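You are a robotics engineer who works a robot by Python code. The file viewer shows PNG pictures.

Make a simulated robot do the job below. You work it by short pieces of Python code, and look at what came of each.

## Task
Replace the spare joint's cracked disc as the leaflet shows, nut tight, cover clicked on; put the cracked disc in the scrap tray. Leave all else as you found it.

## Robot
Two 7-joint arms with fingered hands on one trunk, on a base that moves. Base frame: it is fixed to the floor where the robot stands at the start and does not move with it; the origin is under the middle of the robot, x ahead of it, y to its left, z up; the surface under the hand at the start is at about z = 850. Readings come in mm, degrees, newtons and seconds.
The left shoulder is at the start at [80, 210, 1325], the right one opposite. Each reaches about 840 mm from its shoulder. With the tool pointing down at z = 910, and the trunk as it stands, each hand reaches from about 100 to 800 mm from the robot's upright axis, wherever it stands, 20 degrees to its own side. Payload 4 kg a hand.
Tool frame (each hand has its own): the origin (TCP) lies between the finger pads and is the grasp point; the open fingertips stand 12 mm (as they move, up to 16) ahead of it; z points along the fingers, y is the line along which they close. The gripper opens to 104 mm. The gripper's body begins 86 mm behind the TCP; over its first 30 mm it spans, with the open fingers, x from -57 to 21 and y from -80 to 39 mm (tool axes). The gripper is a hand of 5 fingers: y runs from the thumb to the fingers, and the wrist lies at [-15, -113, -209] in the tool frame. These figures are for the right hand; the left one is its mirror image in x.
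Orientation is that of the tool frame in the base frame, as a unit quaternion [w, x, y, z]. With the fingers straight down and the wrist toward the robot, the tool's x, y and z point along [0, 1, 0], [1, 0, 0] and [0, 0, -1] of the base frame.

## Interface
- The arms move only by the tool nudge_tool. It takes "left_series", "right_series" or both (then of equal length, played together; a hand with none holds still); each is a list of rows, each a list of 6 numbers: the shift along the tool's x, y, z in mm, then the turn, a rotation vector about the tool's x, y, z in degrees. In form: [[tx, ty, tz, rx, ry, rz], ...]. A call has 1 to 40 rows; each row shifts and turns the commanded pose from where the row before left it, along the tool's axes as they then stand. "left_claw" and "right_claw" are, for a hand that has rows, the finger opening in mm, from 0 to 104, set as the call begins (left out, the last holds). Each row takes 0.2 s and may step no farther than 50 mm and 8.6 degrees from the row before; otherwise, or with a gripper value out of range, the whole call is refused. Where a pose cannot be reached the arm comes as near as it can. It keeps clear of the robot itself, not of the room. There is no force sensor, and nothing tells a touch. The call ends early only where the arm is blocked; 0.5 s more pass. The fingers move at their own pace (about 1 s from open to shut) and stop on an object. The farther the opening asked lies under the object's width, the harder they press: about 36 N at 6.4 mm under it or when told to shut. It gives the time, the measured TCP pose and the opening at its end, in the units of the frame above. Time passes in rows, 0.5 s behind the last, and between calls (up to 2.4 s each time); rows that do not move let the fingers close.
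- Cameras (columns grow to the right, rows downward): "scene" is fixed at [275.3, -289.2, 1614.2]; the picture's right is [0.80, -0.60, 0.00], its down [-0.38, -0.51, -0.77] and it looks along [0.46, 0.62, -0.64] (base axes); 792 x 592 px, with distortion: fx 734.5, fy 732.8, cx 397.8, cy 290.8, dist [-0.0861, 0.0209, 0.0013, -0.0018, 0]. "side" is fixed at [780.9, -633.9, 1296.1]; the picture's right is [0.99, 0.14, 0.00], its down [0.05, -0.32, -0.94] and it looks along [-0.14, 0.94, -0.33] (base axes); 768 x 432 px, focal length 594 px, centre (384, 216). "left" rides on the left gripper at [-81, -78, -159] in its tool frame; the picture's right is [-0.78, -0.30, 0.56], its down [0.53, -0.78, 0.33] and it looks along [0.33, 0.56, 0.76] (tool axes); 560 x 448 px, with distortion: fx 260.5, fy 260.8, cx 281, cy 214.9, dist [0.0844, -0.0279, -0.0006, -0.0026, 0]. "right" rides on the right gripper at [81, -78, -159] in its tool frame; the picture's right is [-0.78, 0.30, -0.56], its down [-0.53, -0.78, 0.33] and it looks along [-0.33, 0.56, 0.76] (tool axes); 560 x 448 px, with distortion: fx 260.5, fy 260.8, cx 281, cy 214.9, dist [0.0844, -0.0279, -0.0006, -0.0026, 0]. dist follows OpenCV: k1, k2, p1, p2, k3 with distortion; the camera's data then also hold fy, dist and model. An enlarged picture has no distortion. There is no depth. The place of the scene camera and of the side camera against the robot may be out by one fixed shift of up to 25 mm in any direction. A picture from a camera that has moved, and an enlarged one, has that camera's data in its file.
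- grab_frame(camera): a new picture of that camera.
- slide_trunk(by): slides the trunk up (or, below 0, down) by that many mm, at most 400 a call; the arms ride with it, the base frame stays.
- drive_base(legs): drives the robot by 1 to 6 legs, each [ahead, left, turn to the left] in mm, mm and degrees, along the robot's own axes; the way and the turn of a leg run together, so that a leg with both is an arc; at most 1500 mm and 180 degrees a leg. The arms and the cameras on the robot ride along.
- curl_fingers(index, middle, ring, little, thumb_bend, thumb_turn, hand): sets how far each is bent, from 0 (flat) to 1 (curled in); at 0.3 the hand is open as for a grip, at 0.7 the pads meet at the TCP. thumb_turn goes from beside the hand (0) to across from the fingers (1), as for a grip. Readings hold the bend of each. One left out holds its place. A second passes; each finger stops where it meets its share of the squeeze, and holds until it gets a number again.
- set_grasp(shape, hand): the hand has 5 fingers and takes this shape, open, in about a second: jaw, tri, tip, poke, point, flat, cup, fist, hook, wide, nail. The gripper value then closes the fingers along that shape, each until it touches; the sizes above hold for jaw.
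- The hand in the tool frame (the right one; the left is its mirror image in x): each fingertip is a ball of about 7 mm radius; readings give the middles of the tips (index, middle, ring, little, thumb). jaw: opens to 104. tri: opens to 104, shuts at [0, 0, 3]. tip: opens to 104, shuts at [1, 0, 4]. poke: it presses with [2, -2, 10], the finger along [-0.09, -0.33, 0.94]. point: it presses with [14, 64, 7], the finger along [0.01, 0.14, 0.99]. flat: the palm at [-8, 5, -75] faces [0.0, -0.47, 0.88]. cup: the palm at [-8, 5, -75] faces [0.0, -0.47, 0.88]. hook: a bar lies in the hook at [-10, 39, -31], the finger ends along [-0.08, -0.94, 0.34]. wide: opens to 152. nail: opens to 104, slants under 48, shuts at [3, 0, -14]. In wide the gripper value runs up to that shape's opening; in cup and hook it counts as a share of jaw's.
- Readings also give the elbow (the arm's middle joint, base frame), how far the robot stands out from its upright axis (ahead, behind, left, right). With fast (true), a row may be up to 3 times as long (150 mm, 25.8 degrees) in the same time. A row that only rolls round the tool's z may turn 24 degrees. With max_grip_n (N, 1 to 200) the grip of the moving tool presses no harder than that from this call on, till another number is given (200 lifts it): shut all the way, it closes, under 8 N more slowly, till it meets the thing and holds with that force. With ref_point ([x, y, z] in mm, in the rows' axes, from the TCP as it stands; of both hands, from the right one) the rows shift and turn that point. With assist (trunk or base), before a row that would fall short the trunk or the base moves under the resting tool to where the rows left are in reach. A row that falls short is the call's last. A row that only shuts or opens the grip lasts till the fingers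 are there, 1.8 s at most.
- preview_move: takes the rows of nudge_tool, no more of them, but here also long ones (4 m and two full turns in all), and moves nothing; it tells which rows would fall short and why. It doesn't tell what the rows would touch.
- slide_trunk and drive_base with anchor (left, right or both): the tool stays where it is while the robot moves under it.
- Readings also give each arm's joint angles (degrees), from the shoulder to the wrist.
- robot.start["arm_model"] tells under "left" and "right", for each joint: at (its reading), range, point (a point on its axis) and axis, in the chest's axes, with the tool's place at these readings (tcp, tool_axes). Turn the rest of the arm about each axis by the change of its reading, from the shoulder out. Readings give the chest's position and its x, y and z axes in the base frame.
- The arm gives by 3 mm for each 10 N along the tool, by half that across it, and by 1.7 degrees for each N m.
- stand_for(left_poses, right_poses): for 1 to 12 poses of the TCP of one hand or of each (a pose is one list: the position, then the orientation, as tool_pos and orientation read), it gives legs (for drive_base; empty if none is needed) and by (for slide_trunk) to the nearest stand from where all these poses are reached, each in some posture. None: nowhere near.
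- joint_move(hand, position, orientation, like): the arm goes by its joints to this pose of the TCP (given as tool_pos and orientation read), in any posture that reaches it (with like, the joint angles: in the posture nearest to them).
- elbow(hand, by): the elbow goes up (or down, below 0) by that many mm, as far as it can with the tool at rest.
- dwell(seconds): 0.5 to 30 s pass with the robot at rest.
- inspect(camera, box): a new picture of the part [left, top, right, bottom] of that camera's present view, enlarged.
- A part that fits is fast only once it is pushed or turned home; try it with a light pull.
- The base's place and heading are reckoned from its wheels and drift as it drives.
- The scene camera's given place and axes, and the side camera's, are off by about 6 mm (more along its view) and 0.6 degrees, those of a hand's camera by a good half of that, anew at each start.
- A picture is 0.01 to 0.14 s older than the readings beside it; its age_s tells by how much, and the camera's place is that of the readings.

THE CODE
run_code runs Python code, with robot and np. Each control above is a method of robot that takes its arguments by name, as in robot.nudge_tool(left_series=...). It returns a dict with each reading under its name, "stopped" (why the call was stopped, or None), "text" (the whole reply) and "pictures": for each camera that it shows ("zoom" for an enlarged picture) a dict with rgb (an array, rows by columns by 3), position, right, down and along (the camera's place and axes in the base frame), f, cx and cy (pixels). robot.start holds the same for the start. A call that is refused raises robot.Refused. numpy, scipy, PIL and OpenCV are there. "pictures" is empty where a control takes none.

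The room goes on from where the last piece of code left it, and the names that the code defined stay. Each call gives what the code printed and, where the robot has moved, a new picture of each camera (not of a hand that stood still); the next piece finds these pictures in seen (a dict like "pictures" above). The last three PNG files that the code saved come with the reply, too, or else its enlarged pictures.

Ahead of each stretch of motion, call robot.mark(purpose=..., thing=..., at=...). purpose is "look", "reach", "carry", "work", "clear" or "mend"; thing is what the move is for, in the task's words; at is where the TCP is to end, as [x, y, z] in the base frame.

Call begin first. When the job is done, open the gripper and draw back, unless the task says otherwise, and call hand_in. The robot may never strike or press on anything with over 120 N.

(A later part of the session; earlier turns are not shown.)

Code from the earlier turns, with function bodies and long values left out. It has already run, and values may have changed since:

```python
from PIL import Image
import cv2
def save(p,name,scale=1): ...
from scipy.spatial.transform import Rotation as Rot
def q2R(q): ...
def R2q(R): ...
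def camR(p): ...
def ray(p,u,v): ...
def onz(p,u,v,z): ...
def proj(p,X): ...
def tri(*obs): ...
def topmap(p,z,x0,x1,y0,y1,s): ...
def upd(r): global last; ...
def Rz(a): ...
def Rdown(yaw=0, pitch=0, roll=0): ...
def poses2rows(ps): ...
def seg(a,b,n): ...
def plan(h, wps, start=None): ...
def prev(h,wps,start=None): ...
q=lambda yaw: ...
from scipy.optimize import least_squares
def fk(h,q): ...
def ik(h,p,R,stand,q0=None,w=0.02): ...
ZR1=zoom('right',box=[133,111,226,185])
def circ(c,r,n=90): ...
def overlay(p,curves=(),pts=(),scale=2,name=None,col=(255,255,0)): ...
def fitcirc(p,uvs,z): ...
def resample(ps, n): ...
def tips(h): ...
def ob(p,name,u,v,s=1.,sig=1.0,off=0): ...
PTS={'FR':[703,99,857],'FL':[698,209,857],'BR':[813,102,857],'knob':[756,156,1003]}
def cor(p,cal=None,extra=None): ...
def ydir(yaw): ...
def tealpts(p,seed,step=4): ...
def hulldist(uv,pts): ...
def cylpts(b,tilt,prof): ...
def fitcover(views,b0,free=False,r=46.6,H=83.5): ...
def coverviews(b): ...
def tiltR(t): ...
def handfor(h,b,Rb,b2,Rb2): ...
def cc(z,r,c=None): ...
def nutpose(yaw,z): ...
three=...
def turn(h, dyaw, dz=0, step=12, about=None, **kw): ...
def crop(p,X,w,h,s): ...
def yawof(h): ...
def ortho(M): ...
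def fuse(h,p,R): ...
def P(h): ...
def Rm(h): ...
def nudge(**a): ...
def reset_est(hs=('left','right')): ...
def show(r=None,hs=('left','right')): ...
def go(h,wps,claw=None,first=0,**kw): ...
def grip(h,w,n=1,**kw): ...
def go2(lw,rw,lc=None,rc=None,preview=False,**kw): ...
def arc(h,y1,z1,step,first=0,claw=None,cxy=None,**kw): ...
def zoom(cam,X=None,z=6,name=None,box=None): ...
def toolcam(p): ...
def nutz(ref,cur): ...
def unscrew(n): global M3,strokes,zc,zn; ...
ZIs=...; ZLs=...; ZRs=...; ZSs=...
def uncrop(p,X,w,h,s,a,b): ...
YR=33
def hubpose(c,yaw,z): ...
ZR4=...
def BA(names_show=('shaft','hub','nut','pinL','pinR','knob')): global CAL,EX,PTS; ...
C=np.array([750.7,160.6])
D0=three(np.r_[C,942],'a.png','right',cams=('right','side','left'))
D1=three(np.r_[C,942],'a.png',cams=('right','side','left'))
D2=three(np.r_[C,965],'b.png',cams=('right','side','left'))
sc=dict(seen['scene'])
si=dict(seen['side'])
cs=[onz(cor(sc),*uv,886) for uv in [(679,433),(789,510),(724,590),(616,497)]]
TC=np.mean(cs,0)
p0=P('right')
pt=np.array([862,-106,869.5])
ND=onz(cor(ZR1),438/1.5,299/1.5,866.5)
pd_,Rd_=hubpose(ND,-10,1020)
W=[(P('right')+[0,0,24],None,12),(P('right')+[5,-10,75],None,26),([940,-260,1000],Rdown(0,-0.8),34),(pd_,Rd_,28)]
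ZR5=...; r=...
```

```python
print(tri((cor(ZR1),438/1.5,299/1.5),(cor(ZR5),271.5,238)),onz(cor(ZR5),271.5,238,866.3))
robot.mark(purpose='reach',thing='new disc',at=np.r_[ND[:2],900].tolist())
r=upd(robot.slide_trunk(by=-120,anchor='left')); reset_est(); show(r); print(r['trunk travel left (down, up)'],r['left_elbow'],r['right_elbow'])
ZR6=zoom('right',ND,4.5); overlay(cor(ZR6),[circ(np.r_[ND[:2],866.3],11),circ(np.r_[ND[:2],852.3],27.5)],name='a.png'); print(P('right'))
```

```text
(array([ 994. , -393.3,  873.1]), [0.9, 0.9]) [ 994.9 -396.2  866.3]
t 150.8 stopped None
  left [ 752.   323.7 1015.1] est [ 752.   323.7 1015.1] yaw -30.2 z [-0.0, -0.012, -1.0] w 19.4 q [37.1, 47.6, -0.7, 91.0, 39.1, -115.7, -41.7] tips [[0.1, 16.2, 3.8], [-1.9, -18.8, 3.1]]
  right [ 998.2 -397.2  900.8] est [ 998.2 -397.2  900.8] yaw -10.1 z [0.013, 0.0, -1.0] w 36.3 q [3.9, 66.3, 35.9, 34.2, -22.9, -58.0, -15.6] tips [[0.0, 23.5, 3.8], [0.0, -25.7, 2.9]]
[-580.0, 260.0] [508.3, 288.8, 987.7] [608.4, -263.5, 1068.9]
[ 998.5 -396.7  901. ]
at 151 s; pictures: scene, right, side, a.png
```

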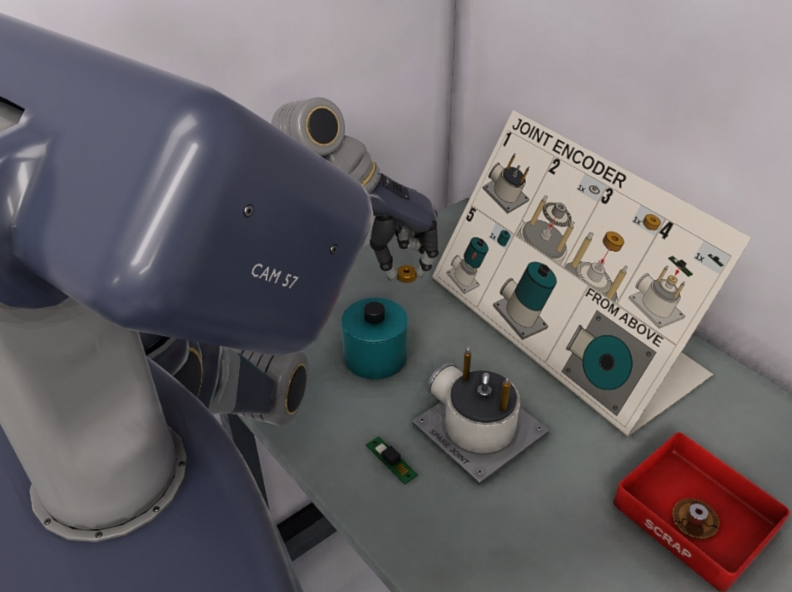

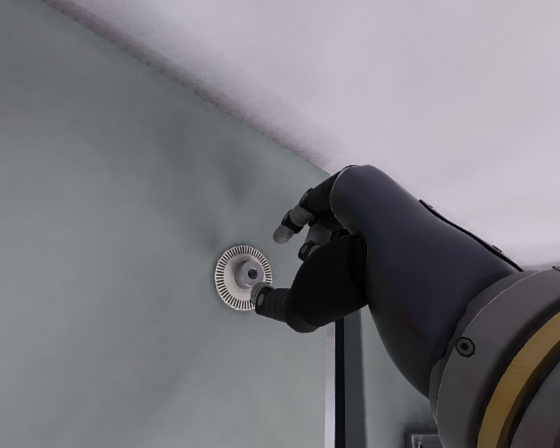

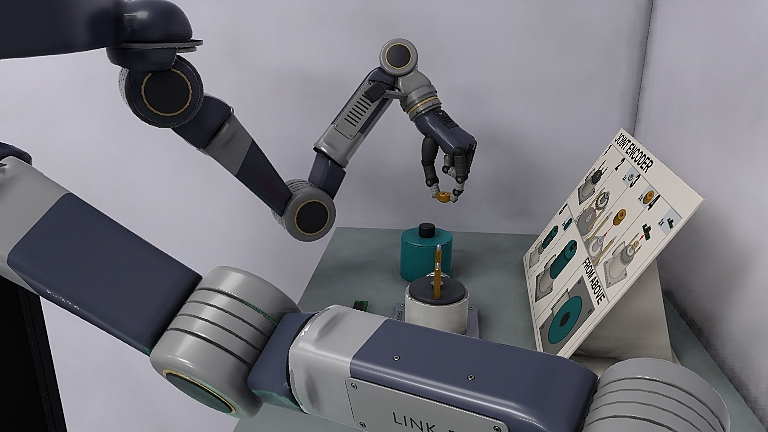

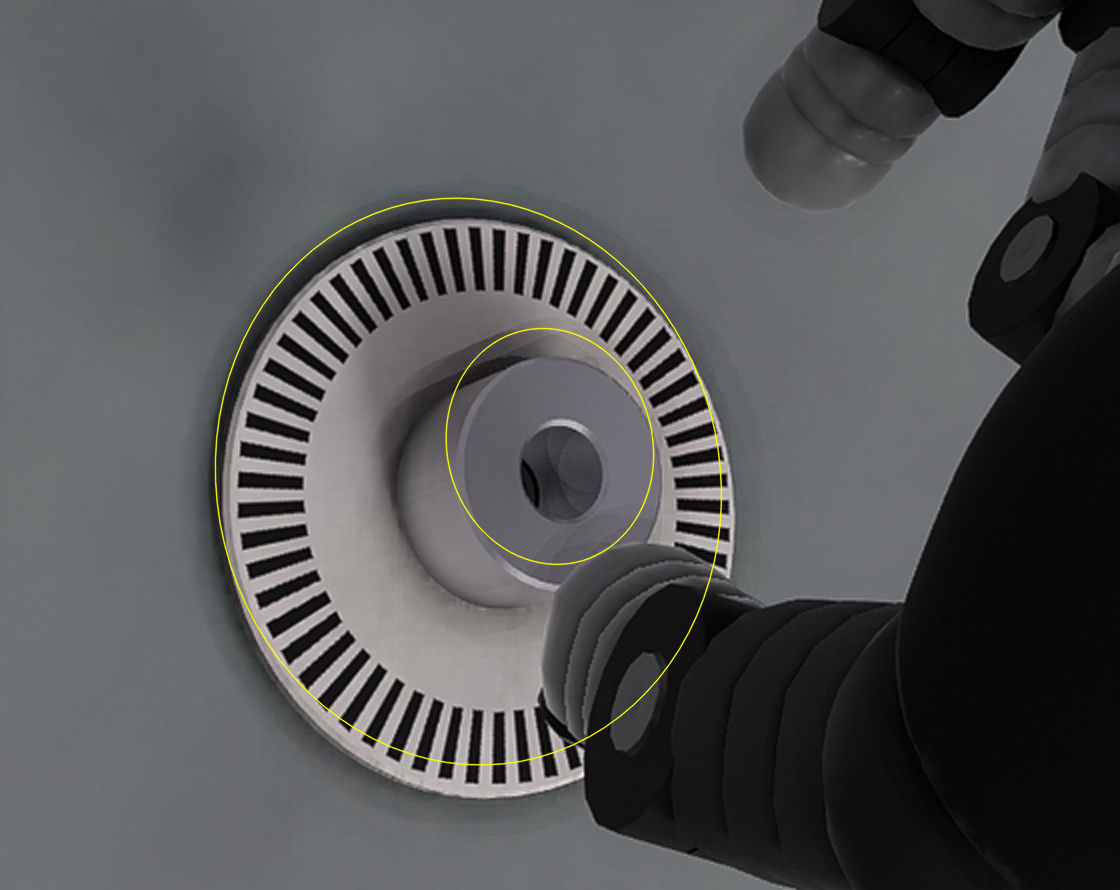

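```python
o1=(cor(ZR1),438/1.5,299/1.5);o5=(cor(ZR5),271.5,238);o6=(cor(ZR6),280.3,235.3)
print(tri(o5,o6),tri(o1,o6),tri(o1,o5,o6),onz(*o6,866.3))
for z in (849,852,855,858): print(z,fitcirc(cor(ZR6),np.array([(470,219),(733,510),(232,490),(300,290),(640,285),(490,791),(290,690)])/2,z))
for z in (849,852,855,858): print(z,fitcirc(cor(D0[0]),[(0,0),(1,1),(2,0)],z)[0][0]*0,end='')
overlay(cor(D0[0]),[cc(943.5,11),cc(929.6,27.5)],name='a.png')
```

```text
(array([ 993.7, -394.2,  872.8]), [0.1, 0.1]) (array([ 992.5, -391.4,  876.7]), [0.7, 0.7]) (array([ 993.6, -393.2,  873.8]), [1.2, 0.7, 0.4]) [ 995.9 -397.3  866.3]
849 (array([ 997.3, -399.3,   28.2]), np.float64(0.5139939720019804))
852 (array([ 996.4, -397.9,   27.8]), np.float64(0.5067795939184734))
855 (array([ 995.5, -396.5,   27.4]), np.float64(0.499565216012396))
858 (array([ 994.6, -395.2,   27. ]), np.float64(0.4923508379728183))
849 0.0852 0.0855 0.0858 0.0
at 151 s; pictures: a.png
```

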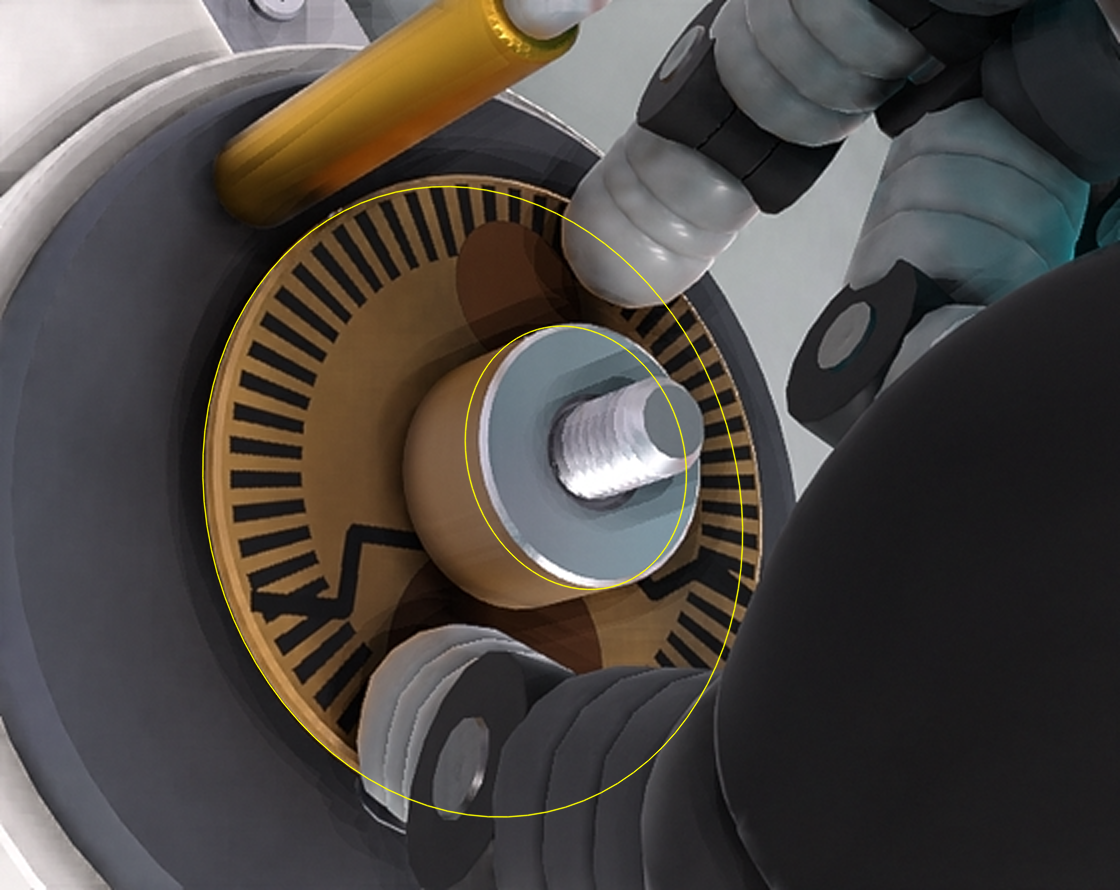

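```python
def stripes(p,c,R=np.eye(3),s=14):
    # rectify the disc's plane, find the dark stripes, return their centres in picture px
    n=int(32*s); g=(np.arange(2*n)-n+.5)/s; X,Y=np.meshgrid(g,g)
    Pw=np.array(c)+np.stack([X.ravel(),Y.ravel(),0*X.ravel()],1)@R.T
    cc_=(Pw-p['position'])@camR(p).T; u=p['f']*cc_[:,0]/cc_[:,2]+p['cx']; v=p['f']*cc_[:,1]/cc_[:,2]+p['cy']
    im=cv2.remap(np.asarray(p['rgb']).astype(np.float32)[...,0],u.reshape(X.shape).astype(np.float32),v.reshape(X.shape).astype(np.float32),cv2.INTER_LINEAR,borderValue=0)
    im=cv2.GaussianBlur(im,(0,0),1.0)
    hi=cv2.dilate(im,np.ones((int(2.2*s)|1,)*2,np.uint8)); hi=cv2.GaussianBlur(hi,(0,0),s*0.5)
    m=(im<0.55*hi).astype(np.uint8); k,lab,st,cen=cv2.connectedComponentsWithStats(m,connectivity=4)
    out=[]
    for i in range(1,k):
        A=st[i,4]/s/s; xy=(cen[i]-n+.5)/s; r=np.hypot(*xy)
        if 4<A<10.5 and 19<r<27:
            yy,xx=np.nonzero(lab==i); d=xy/r; t=((xx-n+.5)/s)*d[0]+((yy-n+.5)/s)*d[1]; L=np.percentile(t,99)-np.percentile(t,1)
            out.append((*xy,L,A))
    o=np.array(out); 
    if len(o)<6: return np.zeros((0,2)),o
    o=o[(np.abs(o[:,2]-np.median(o[:,2]))<0.45)]
    return proj(p,np.array(c)+np.c_[o[:,:2],0*o[:,0]]@R.T),o
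NS=60; RS=23.0
def fitdisc(ps,c0,tilt0=(0,0),level=False,freeR=False,fixz=False,verbose=True):
    x=np.r_[c0,tilt0,0,RS].astype(float)
    for it in range(3):
        R=tiltR(x[3:5]); data=[]
        for p in ps:
            uv,o=stripes(p,x[:3],R)
            if len(uv): data.append((p,uv,np.arctan2(o[:,1],o[:,0])))
        al=np.concatenate([d[2] for d in data])
        if it==0:
            # first find the centre from the ring alone
            uv,o=stripes(ps[0],x[:3],R); s=least_squares(lambda a:np.hypot(o[:,0]-a[0],o[:,1]-a[1])-a[2],[0,0,23.],loss='soft_l1',f_scale=0.2).x
            x[:3]+=R@np.r_[s[:2],0]; continue
        ph=np.angle(np.exp(1j*NS*al).mean())/NS; x[5]=ph
        idx=[np.round((d[2]-ph)*NS/2/np.pi) for d in data]; xs=x.copy()
        def f(y):
            R=tiltR(y[3:5]); res=[]
            for (p,uv,_),k in zip(data,idx):
                a=y[5]+k*2*np.pi/NS; X=y[:3]+y[6]*np.stack([np.cos(a),np.sin(a),0*a],1)@R.T
                res.append(((proj(p,X)-uv)*((y[:3]-p['position'])@p['along'])/p['f']).ravel())
            res.append([0 if freeR else 100*(y[6]-RS),100*(y[2]-c0[2]) if fixz else 0]); res.append((y[3:5]-tilt0)*(100 if level else 0.002))
            return np.concatenate(res)
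        s=least_squares(f,x,loss='soft_l1',f_scale=0.08); x=s.x
    if verbose: print('disc top centre',np.round(x[:3],2).tolist(),'tilt',np.round(x[3:5],2).tolist(),'R %.3f'%x[6],'n',[len(d[1]) for d in data],'med %.3f'%np.median(np.abs(s.fun)))
    return x
uv,o=stripes(cor(ZR5),np.r_[995,-396.2,852.3]); a=np.sort(np.degrees(np.arctan2(o[:,1],o[:,0]))); print(len(o),np.median(np.diff(a)),np.median(o[:,2]),np.median(np.hypot(o[:,0],o[:,1])))
```

```text
60 5.992285290305816 6.266650442275971 23.79512274122459
at 151 s; pictures: none, as the robot has not moved
```

```python
RS=23.6
x=fitdisc([cor(ZSs),cor(ZLs),cor(ZRs),cor(ZR4),cor(D0[0])],np.r_[C,929.8],freeR=True); 
x=fitdisc([cor(ZSs)],np.r_[C,929.8],freeR=True,fixz=True); RS=x[6]
for p in [ZSs,ZLs,ZRs,ZR4,D0[0]]: x=fitdisc([cor(p)],np.r_[C,929.8])
print('new')
for p,c in [(ZR1,[998,-396,852.3]),(ZR5,[995,-396.2,852.3]),(ZR6,[996.4,-397.9,852.3])]: x=fitdisc([cor(p)],np.array(c,float))
```

```text
disc top centre [751.09, 160.74, 930.86] tilt [0.67, 0.09] R 23.717 n [25, 29, 24, 27, 18] med 0.173
disc top centre [751.33, 161.32, 929.8] tilt [0.22, 0.08] R 23.881 n [26] med 0.022
disc top centre [751.32, 161.31, 929.81] tilt [0.22, 0.08] R 23.881 n [26] med 0.022
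disc top centre [751.41, 160.48, 929.71] tilt [0.07, 0.41] R 23.881 n [28] med 0.016
disc top centre [752.82, 162.55, 929.21] tilt [0.23, 0.3] R 23.881 n [25] med 0.023
disc top centre [752.02, 160.35, 929.75] tilt [0.06, 0.33] R 23.881 n [27] med 0.014
disc top centre [751.94, 160.3, 930.96] tilt [0.72, -0.52] R 23.881 n [18] med 0.014
new
disc top centre [999.33, -396.52, 851.47] tilt [0.27, -0.1] R 23.881 n [60] med 0.014
disc top centre [995.56, -396.81, 851.0] tilt [0.18, 0.1] R 23.881 n [60] med 0.018
disc top centre [996.42, -398.18, 851.63] tilt [0.26, 0.21] R 23.881 n [48] med 0.016
at 151 s; pictures: none, as the robot has not moved
```

```python
def intool(p,X): return p['tR'].T@(np.array(X)-p['tp'])
for nm,p,c in [('D0',D0[0],[751.9,160.3,930.5]),('D1',D1[0],[751.9,160.3,930.5]),('D2',D2[0],[753,160.8,960.5])]:
    x=fitdisc([cor(p)],np.array(c,float)); print(nm,np.round(intool(p,x[:3]),2),'axis in tool',np.round(np.degrees(p['tR'].T@tiltR(x[3:5])[:,2]),1))
```

```text
disc top centre [751.95, 160.3, 930.95] tilt [0.73, -0.53] R 23.881 n [18] med 0.016
D0 [-0.7  0.7 12.5] axis in tool [ -0.5  -0.  -57.3]
disc top centre [752.0, 160.5, 931.41] tilt [-0.01, -0.85] R 23.881 n [18] med 0.017
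D1 [-0.6  0.8 11.7] axis in tool [  0.3   0.1 -57.3]
disc top centre [752.11, 160.86, 961.06] tilt [0.18, -0.77] R 23.881 n [18] med 0.015
D2 [-0.8  0.9 12.1] axis in tool [  0.    0.1 -57.3]
at 151 s; pictures: none, as the robot has not moved
```

```python
xd=fitdisc([cor(ZR6)],np.array([996.4,-398,851.6])); INH=np.array([-0.7,0.8,12.4])
Rg=Rdown(-10,-0.2); pg=xd[:3]-Rg@INH; print(pg)
W=[(pg+[0,0,20],Rg,9),(pg+[0,0,5],Rg,8),(pg,Rg,3)]
r=prev('right',W)
if 'every row is in reach' in r['text']:
    robot.mark(purpose='reach',thing='new disc',at=pg.tolist())
    r=go('right',W,claw=32)
    ZR7=zoom('right',xd[:3]+[0,0,7],4.5); save(ZR7,'a.png',1.5); x=fitdisc([cor(ZR7)],xd[:3]); print(np.round(intool(ZR7,x[:3]),2))
```

```text
disc top centre [996.42, -398.18, 851.63] tilt [0.26, 0.21] R 23.881 n [48] med 0.016
[ 995.7 -397.3  864. ]
6 every row is in reach
right fingertips at the last pose, as now bent (base frame): [[1018.0, -401.0, 860.0], [989.0, -404.0, 911.0], [983.0, -420.0, 919.0], [980.0, -431.0, 926.0], [970.0, -393.0, 860.0]]
t 152.4 stopped None
  right [ 995.  -396.9  864.3] est [ 995.3 -397.1  864.2] yaw -10.1 z [0.006, -0.004, -1.0] w 30.3 q [4.7, 63.9, 35.7, 31.1, -22.5, -53.3, -15.5] tips [[1.3, 23.6, 4.7], [0.1, -24.6, 3.1]]
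disc top centre [996.15, -397.44, 851.78] tilt [0.36, 0.17] R 23.881 n [34] med 0.016
[-0.3  1.3 12.7]
at 153 s; pictures: scene, right, side, a.png
```

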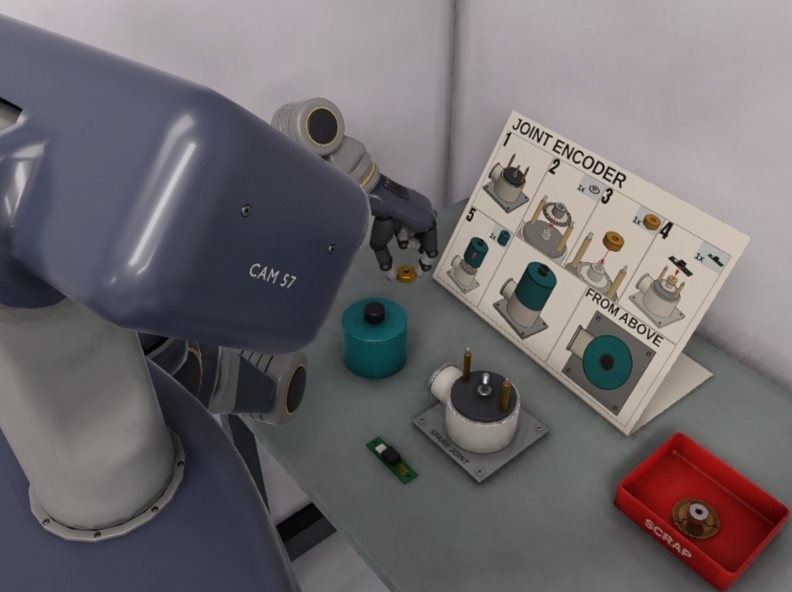

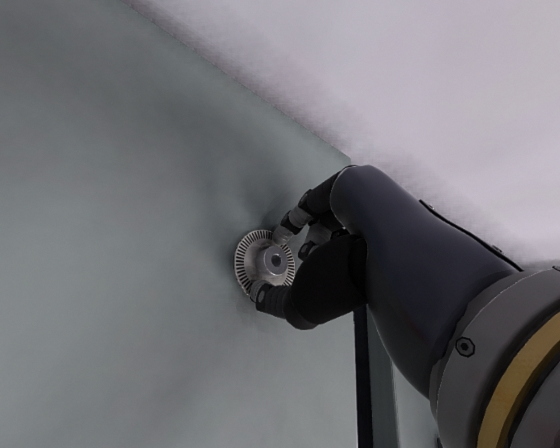

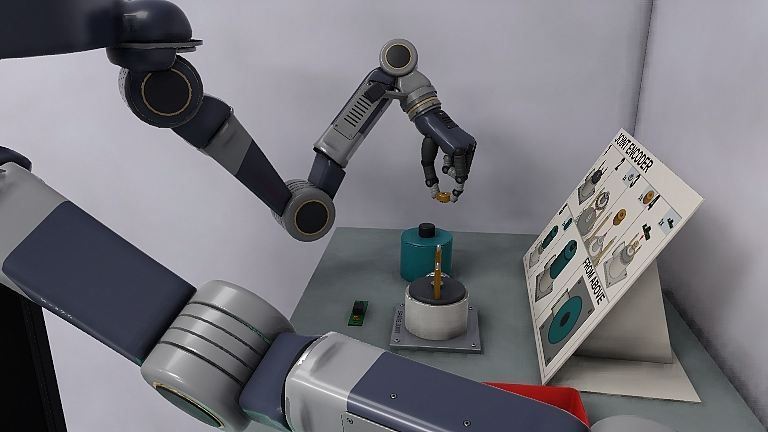

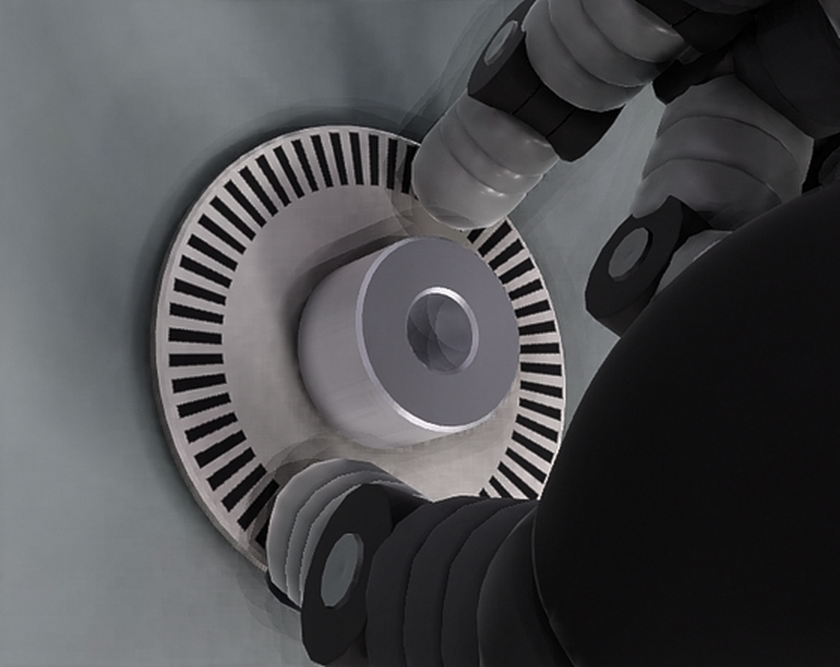

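```python
r=grip('right',0,1,max_grip_n=12)
robot.mark(purpose='carry',thing='new disc',at=np.r_[C,995].tolist())
r=go('right',[(P('right')+[0,0,6],None,3),(P('right')+[-4,2,24],None,9)])
def discinhand(name=None):
    c=P('right')+Rm('right')@INH; p=zoom('right',c+[0,0,7],4.5)
    if name: save(p,name,1.5)
    x=fitdisc([cor(p)],c); t=intool(p,x[:3]); ax=p['tR'].T@tiltR(x[3:5])[:,2]
    print('in hand',np.round(t,2),'axis',np.round(np.degrees(ax[:2]),2).tolist()); return t,ax,p
t_,ax_,p_=discinhand('a.png')
```

```text
t 153.2 stopped None
  right [ 995.4 -398.8  865.5] est [ 995.  -397.4  864.8] yaw -10.1 z [0.007, -0.006, -1.0] w 15.3 q [4.8, 63.9, 35.7, 31.1, -22.5, -53.3, -15.4] tips [[0.2, 16.7, 5.3], [0.0, -17.2, 2.5]]
t 154.6 stopped None
  right [ 991.  -395.5  885.6] est [ 991.  -395.5  887.2] yaw -10.1 z [0.007, -0.007, -1.0] w 12.5 q [3.2, 63.9, 35.5, 36.1, -22.2, -57.8, -15.9] tips [[1.9, 13.7, 3.8], [0.5, -15.5, 3.4]]
disc top centre [992.0, -394.63, 874.2] tilt [-0.48, 0.86] R 23.881 n [32] med 0.015
in hand [ 0.5  0.9 13. ] axis [0.29, 1.18]
at 155 s; pictures: scene, right, side, a.png
```

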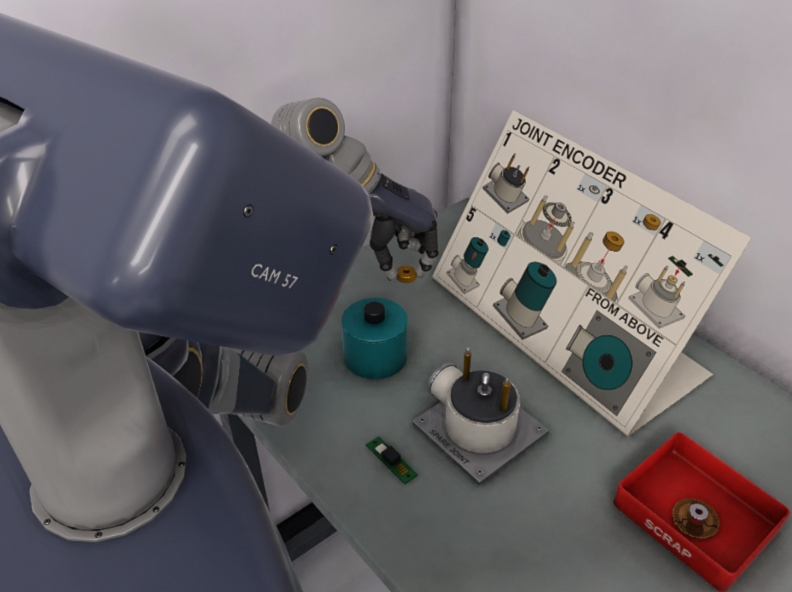

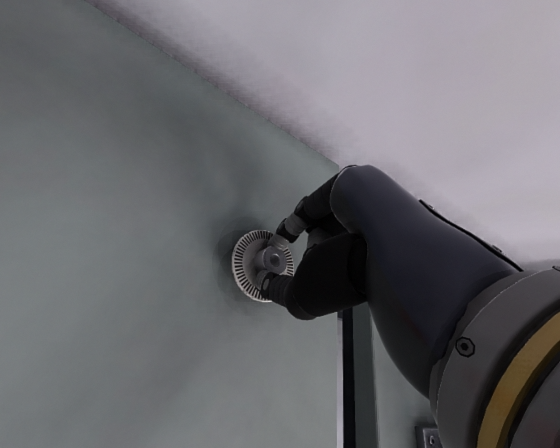

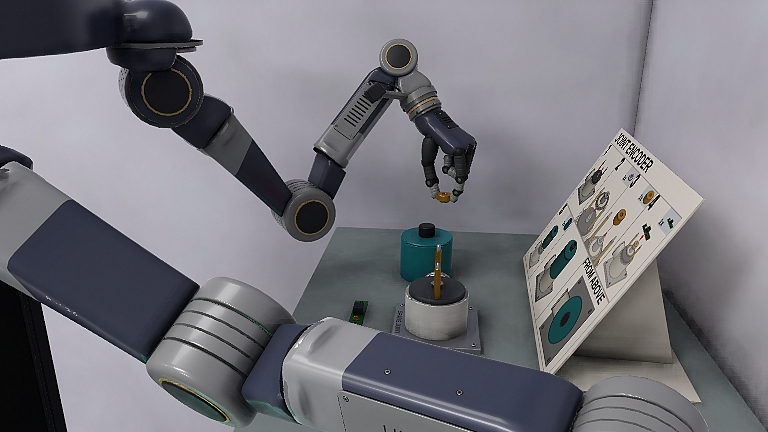

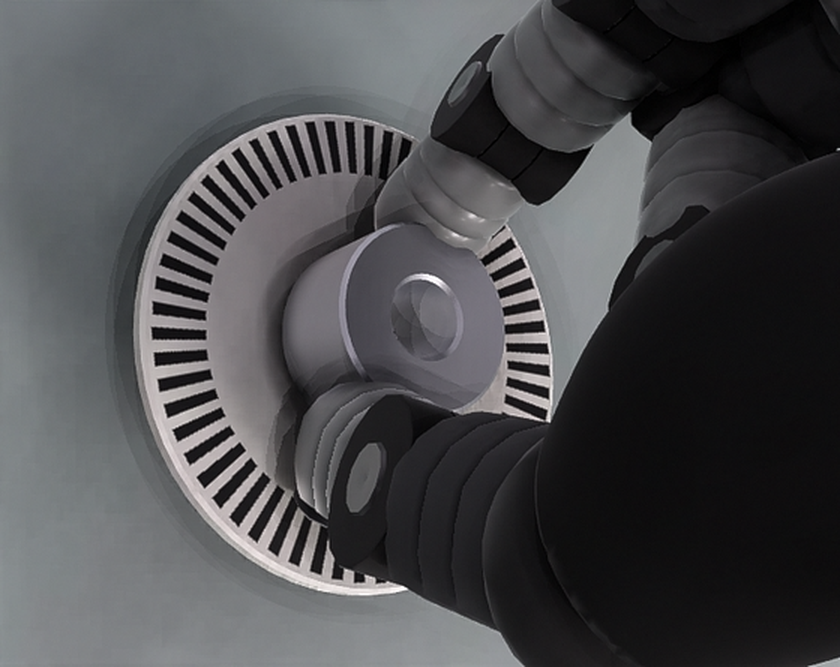

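```python
r=upd(robot.slide_trunk(by=120,anchor='left')); reset_est(); show(r)
def toolfor(t,ax,c,yaw,axw=np.array([0,0,1.])):
    # tool pose that puts the in-hand point t at c with the in-hand axis ax along axw
    R=Rdown(yaw); a=R@ax; v=np.cross(a,axw); R=Rot.from_rotvec(v/ max(np.linalg.norm(v),1e-9)*np.arcsin(np.linalg.norm(v))).as_matrix()@R
    return np.array(c,float)-R@t,R
AXW=tiltR([0.15,0.25])[:,2]
ph,Rh=toolfor(t_,ax_,np.r_[751.6,160.5,987],YR,AXW)
W=[([900,-170,1015],Rdown(8),36),([790,70,1015],Rdown(26),34),(ph+[3,-10,10],Rh,24),(ph,Rh,8)]
r=prev('right',W)
if 'every row is in reach' in r['text']:
    r=go('right',W)
    t_,ax_,p_=discinhand('a.png')
    H1=three(np.r_[C,975],'b.png',cams=('right','side','left'),zl=3.5)
```

```text
t 157.2 stopped None
  left [ 750.5  323.6 1015.1] est [ 750.5  323.6 1015.1] yaw -30.0 z [-0.0, -0.012, -1.0] w 19.4 q [38.2, 31.6, -2.3, 87.9, 35.8, -100.0, -53.3] tips [[0.1, 16.2, 3.8], [-1.9, -18.8, 3.1]]
  right [ 991.1 -396.4 1006.9] est [ 991.1 -396.4 1006.9] yaw -10.1 z [0.006, -0.008, -1.0] w 12.6 q [3.0, 63.8, 36.2, 36.3, -22.6, -57.7, -16.2] tips [[1.3, 15.7, 4.4], [2.1, -15.1, 3.9]]
21 every row is in reach
right fingertips at the last pose, as now bent (base frame): [[760.0, 170.0, 999.0], [751.0, 151.0, 1062.0], [757.0, 135.0, 1068.0], [763.0, 125.0, 1073.0], [735.0, 154.0, 1000.0]]
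t 161.7 stopped None
  right [ 747.6  160.5 1003.1] est [ 748.4  160.2 1002.4] yaw 33.2 z [0.009, 0.02, -1.0] w 12.5 q [-59.5, 43.9, 22.4, 67.9, -18.4, -70.7, 4.5] tips [[1.3, 15.7, 4.4], [0.8, -15.1, 2.3]]
disc top centre [748.97, 162.71, 989.63] tilt [0.96, 0.87] R 23.881 n [30] med 0.017
in hand [ 1.4  1.  12.9] axis [-0.61, 1.28]
at 162 s; pictures: scene, right, side, a.png, b.png
```

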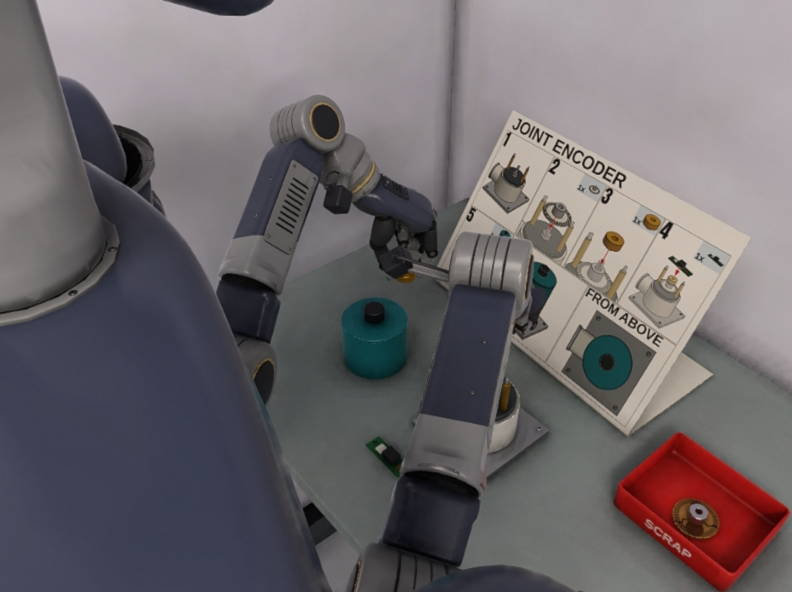

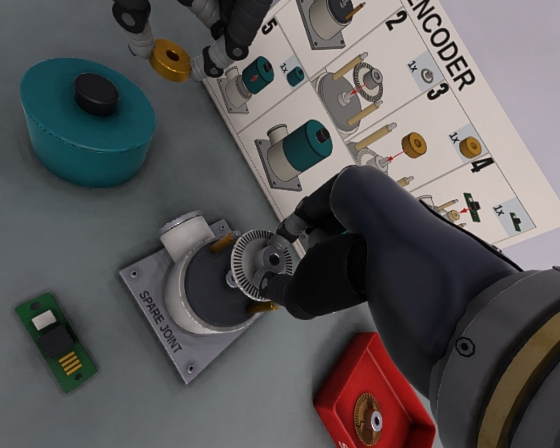

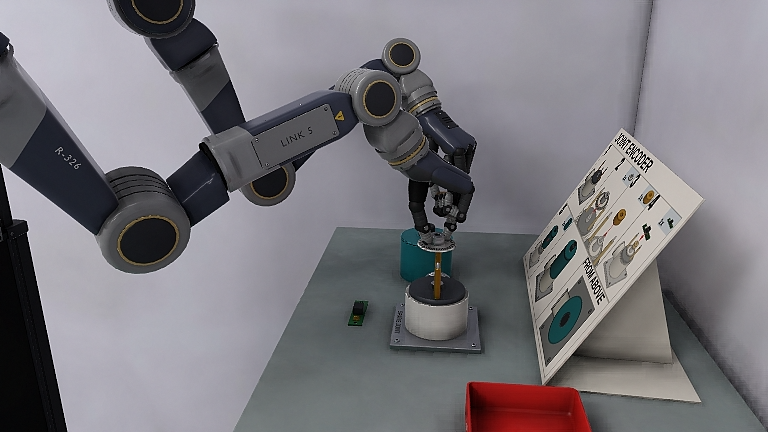

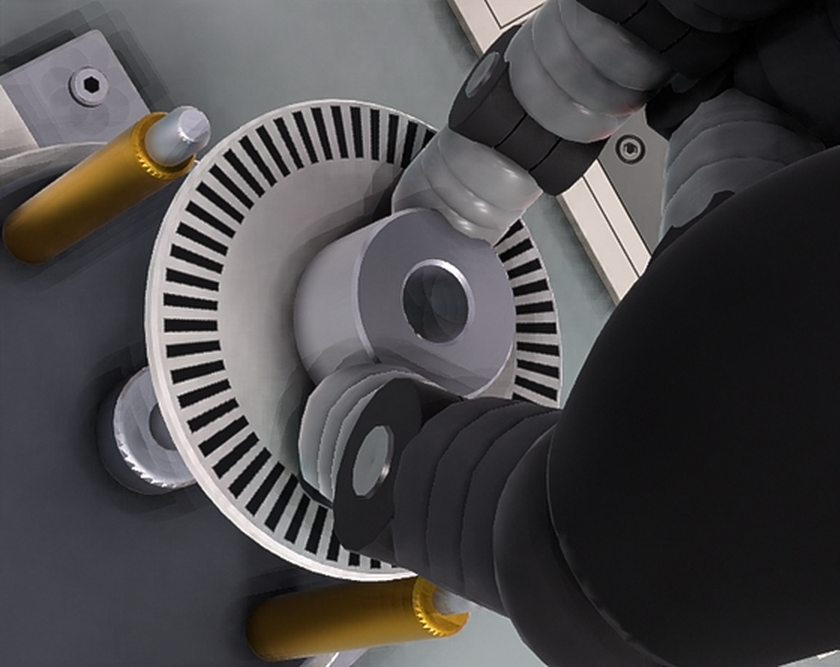

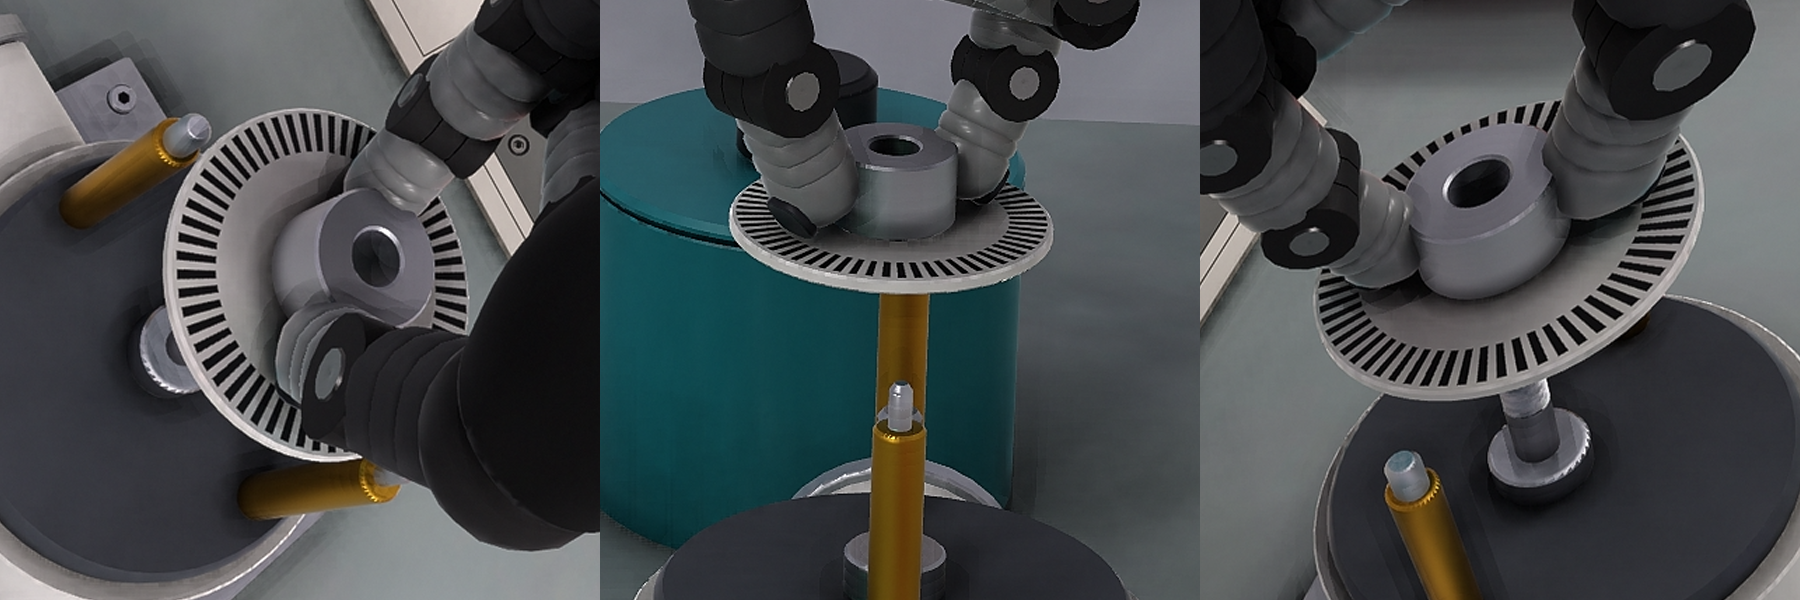

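```python
def findbolt(p,X,win=4.0):
    q=cor(p); u,v=proj(q,X); s=q['f']/((np.array(X)-q['position'])@q['along']); w=int(win*s)+2
    H,W=p['rgb'].shape[:2]
    if not(w<u<W-w and w<v<H-w): return None
    u0,v0=int(u)-w,int(v)-w; g=np.asarray(p['rgb'])[v0:v0+2*w+1,u0:u0+2*w+1].astype(np.float32).mean(2); g=cv2.GaussianBlur(g,(0,0),0.7)
    med=np.median(g); m=(g<0.5*(med+g.min())*0.9).astype(np.uint8); k,lab,st,cen=cv2.connectedComponentsWithStats(m)
    best=None
    for i in range(1,k):
        A=st[i,4]/s/s
        if 2.5<A<14 and st[i,4]>0.55*st[i,2]*st[i,3] and st[i,0]>0 and st[i,1]>0 and st[i,0]+st[i,2]<2*w+1 and st[i,1]+st[i,3]<2*w+1:
            d=np.hypot(*(cen[i]-w))
            if best is None or d<best[0]: best=(d,cen[i]+[u0,v0])
    return None if best is None or med<25 or g.min()>0.5*med else best[1]
PTS['BL']=PTS['FL']+PTS['BR']-PTS['FR']
def locate(cam,extra=()):
    obs=list(extra)
    for n in('FL','FR','BR','BL'):
        try: p=zoom(cam,PTS[n],6)
        except Exception as e: continue
        uv=findbolt(p,PTS[n])
        if uv is not None: obs.append((p,PTS[n],uv,n))
    def f(e):
        res=[(proj(cor(p,extra=e),X)-uv)*((X-p['position'])@p['along'])/p['f']/0.15 for p,X,uv,n in obs]
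        return np.concatenate(res+[e[:3]/0.7,e[3:]/0.12])
    s=least_squares(f,np.zeros(6)); print(cam,'tied by',[o[3] for o in obs],np.round(s.x,2).tolist(),'res',np.round(s.fun[:-6]*0.15,2).tolist()); return s.x
eR=locate('right',[(p_,PTS['pinL'],np.array([193,126])/1.5,'pinL')]); eL=locate('left')
c0=np.array([749,162.5,989.6])
print('right');x1=fitdisc([cor(p_,extra=eR)],c0)
print('left');x2=fitdisc([cor(H1[2],extra=eL)],c0)
print('side');x3=fitdisc([cor(H1[1])],c0); x3r=fitdisc([cor(ZIs)],np.r_[C,929.8],fixz=True)
print('all');x4=fitdisc([cor(p_,extra=eR),cor(H1[2],extra=eL),cor(H1[1])],c0)
```

```text
right tied by ['pinL', 'FL', 'FR', 'BL'] [-1.04, 0.66, 0.45, -0.06, -0.08, -0.12] res [-0.18, -0.08, -0.09, 0.05, -0.04, 0.02, 0.27, -0.0]
left tied by ['FL', 'FR', 'BL'] [-0.24, 0.33, -0.15, 0.15, -0.08, -0.14] res [0.12, 0.12, -0.05, 0.12, -0.06, -0.22]
right
disc top centre [748.15, 162.94, 990.27] tilt [0.9, 0.78] R 23.881 n [30] med 0.018
left
disc top centre [748.38, 162.43, 990.31] tilt [1.11, 0.83] R 23.881 n [27] med 0.014
side
disc top centre [747.64, 167.71, 988.57] tilt [0.8, 0.85] R 23.881 n [32] med 0.019
disc top centre [750.55, 162.78, 929.8] tilt [-0.15, 0.08] R 23.881 n [20] med 0.012
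all
disc top centre [747.91, 162.89, 990.74] tilt [1.35, 1.12] R 23.881 n [30, 27, 31] med 0.099
at 162 s; pictures: 400_zoom.png, 402_zoom.png, 404_zoom.png
```

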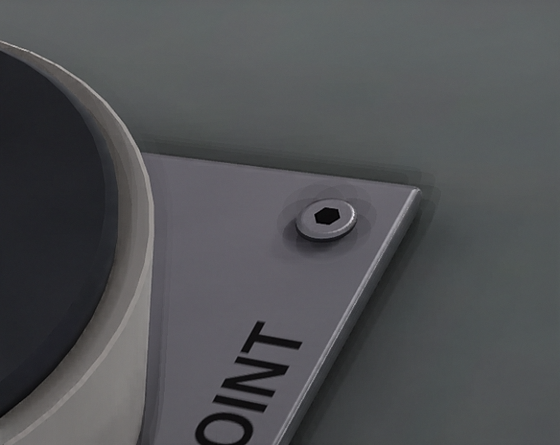

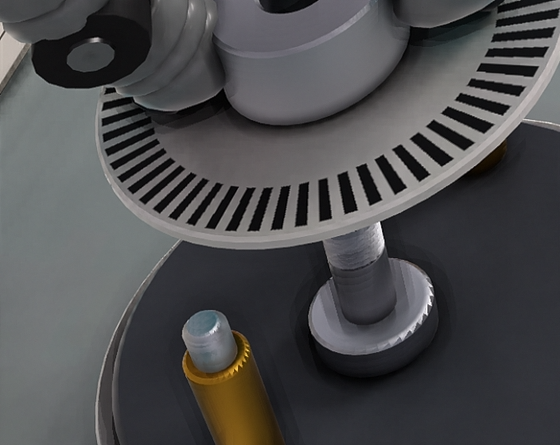

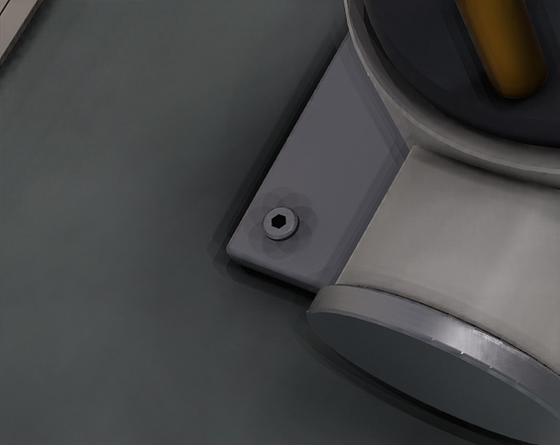

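```python
AX=np.array([750.85,160.8]); TV=np.array([0.15,0.2])
def moveobj(h,c,tilt,targets,**kw):
    W=[]
    for c2,st in targets:
        p2,R2=handfor(h,c,tiltR(tilt),c2,tiltR(TV)); W.append((p2,R2,st))
    return go(h,W,**kw)
r=moveobj('right',[748.25,162.7,990.3],[0.97,0.8],[(np.r_[AX,982],4.5),(np.r_[AX,959.5],5)])
def discpose(z):
    pr=zoom('right',np.r_[AX,z+5],4); pl=zoom('left',np.r_[AX,z],5); ps=zoom('side',np.r_[AX,z],6)
    eR=locate('right'); eL=locate('left'); c0=np.r_[AX,z]
    x1=fitdisc([cor(pr,extra=eR)],c0); x2=fitdisc([cor(pl,extra=eL)],c0); x3=fitdisc([cor(ps)],c0,fixz=False)
    o,d=cor(ps)['position'],x3[:3]-cor(ps)['position']; print('side at y=axis',np.round(o+d*(AX[1]-o[1])/d[1],2).tolist(),' in hand',np.round(intool(pr,fitdisc([cor(pr)],c0,verbose=False)[:3]),2).tolist())
    Image.fromarray(np.hstack([crop(pr,c0,600,600,1.3),crop(ps,c0,600,600,1.6),crop(pl,c0,600,600,1.3)])).save('a.png')
    return x1,x2,x3
x1,x2,x3=discpose(959.5)
```

```text
t 163.4 stopped None
  right [751.4 158.1 972.7] est [751.4 158.5 972.3] yaw 33.3 z [0.019, 0.008, -1.0] w 12.5 q [-60.1, 41.9, 23.9, 65.1, -19.3, -65.7, 4.7] tips [[1.3, 15.7, 4.4], [0.8, -15.1, 2.3]]
right tied by ['FL', 'FR', 'BL'] [-0.52, -0.04, 0.31, 0.05, -0.03, -0.13] res [-0.12, 0.08, -0.08, -0.07, 0.19, -0.0]
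left tied by ['FL', 'FR', 'BL'] [-0.26, 0.33, -0.07, 0.16, -0.09, -0.14] res [0.13, 0.1, -0.05, 0.13, -0.08, -0.21]
disc top centre [750.79, 160.58, 959.45] tilt [0.36, 0.29] R 23.881 n [30] med 0.019
disc top centre [750.78, 160.3, 959.36] tilt [0.52, 0.41] R 23.881 n [26] med 0.023
disc top centre [750.19, 165.8, 957.36] tilt [0.25, 0.3] R 23.881 n [28] med 0.018
side at y=axis [750.41, 160.8, 959.56]  in hand [1.46, 0.93, 12.85]
at 163 s; pictures: scene, right, side, a.png
```

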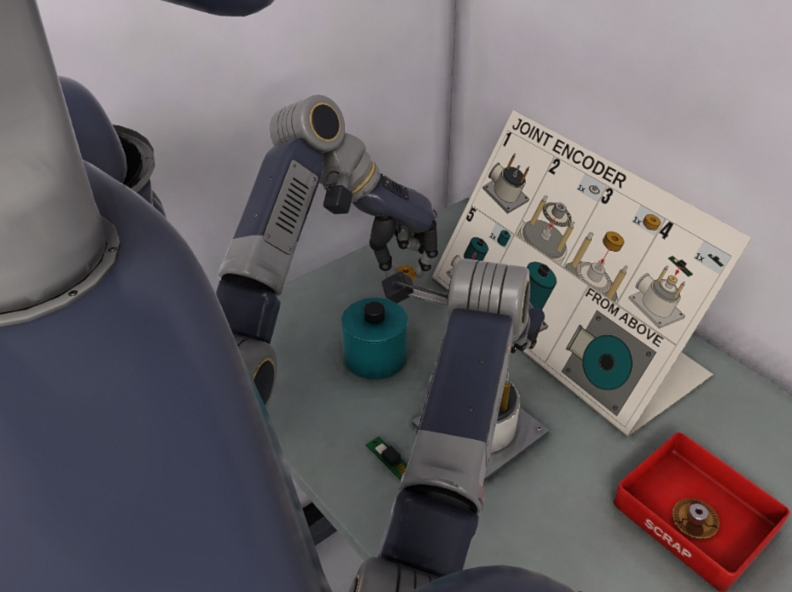

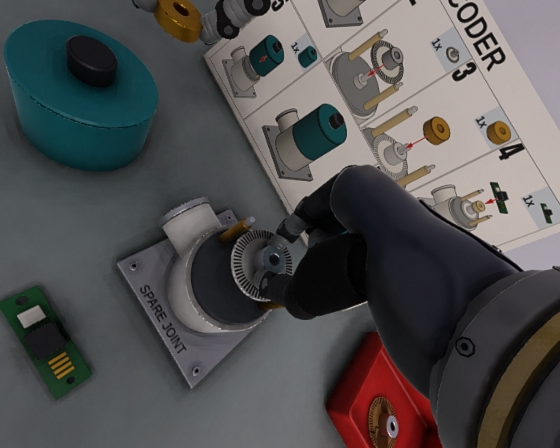

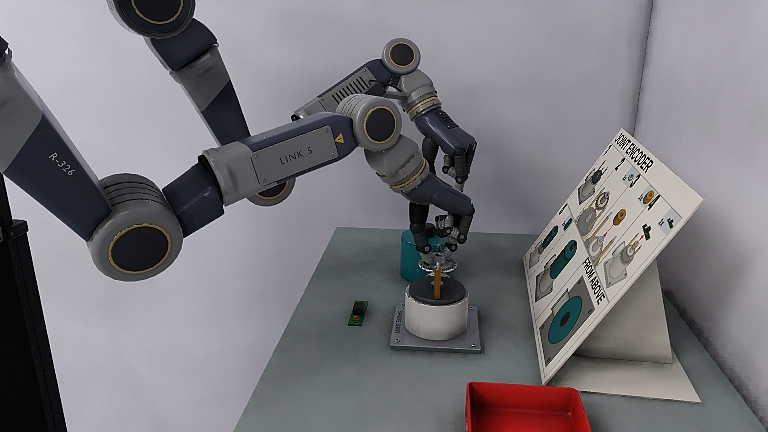

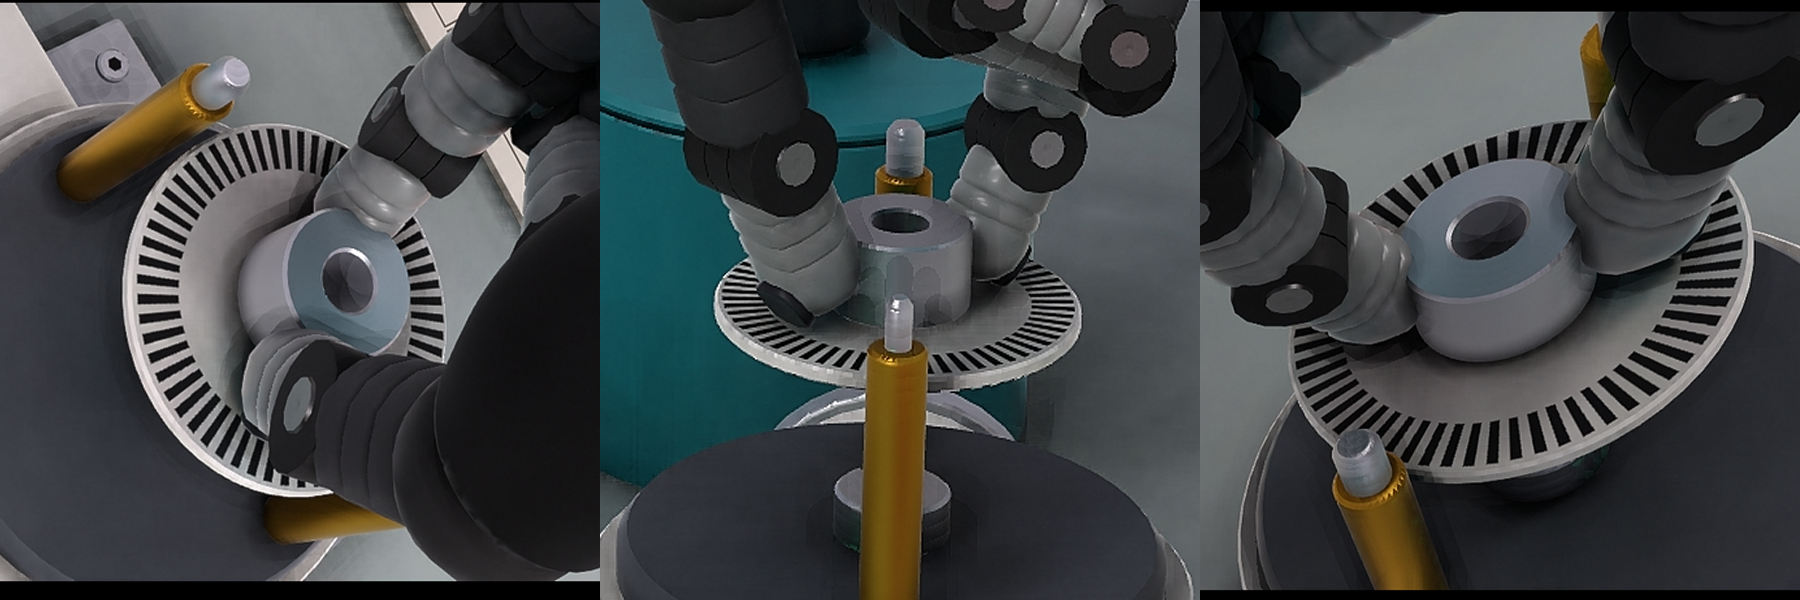

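```python
robot.mark(purpose='work',thing='new disc',at=np.r_[AX,942].tolist())
r=moveobj('right',[750.7,160.45,959.45],[0.35,0.3],[(np.r_[AX,951],2.2),(np.r_[AX,945],3)])
x1,x2,x3=discpose(945)
```

```text
t 164.9 stopped None
  right [751.6 157.8 958.9] est [751.4 158.6 958.1] yaw 33.2 z [0.022, 0.004, -1.0] w 12.5 q [-59.9, 41.2, 23.7, 63.3, -19.7, -63.4, 5.5] tips [[0.7, 13.8, 4.8], [0.8, -15.1, 2.3]]
right tied by ['FL', 'FR', 'BL'] [-0.39, 0.38, 0.23, 0.09, -0.04, -0.1] res [-0.14, 0.04, -0.06, -0.08, 0.18, 0.03]
left tied by ['FL', 'FR', 'BL'] [-0.23, 0.3, -0.15, 0.15, -0.08, -0.13] res [0.12, 0.11, -0.05, 0.12, -0.07, -0.21]
disc top centre [751.47, 160.67, 945.48] tilt [-0.51, -0.38] R 23.881 n [29] med 0.015
disc top centre [751.48, 160.5, 945.19] tilt [-0.63, -0.43] R 23.881 n [24] med 0.023
disc top centre [750.81, 165.33, 943.88] tilt [-0.83, -0.38] R 23.881 n [27] med 0.018
side at y=axis [751.0, 160.8, 945.95]  in hand [1.11, 0.78, 12.86]
at 165 s; pictures: scene, right, side, a.png
```

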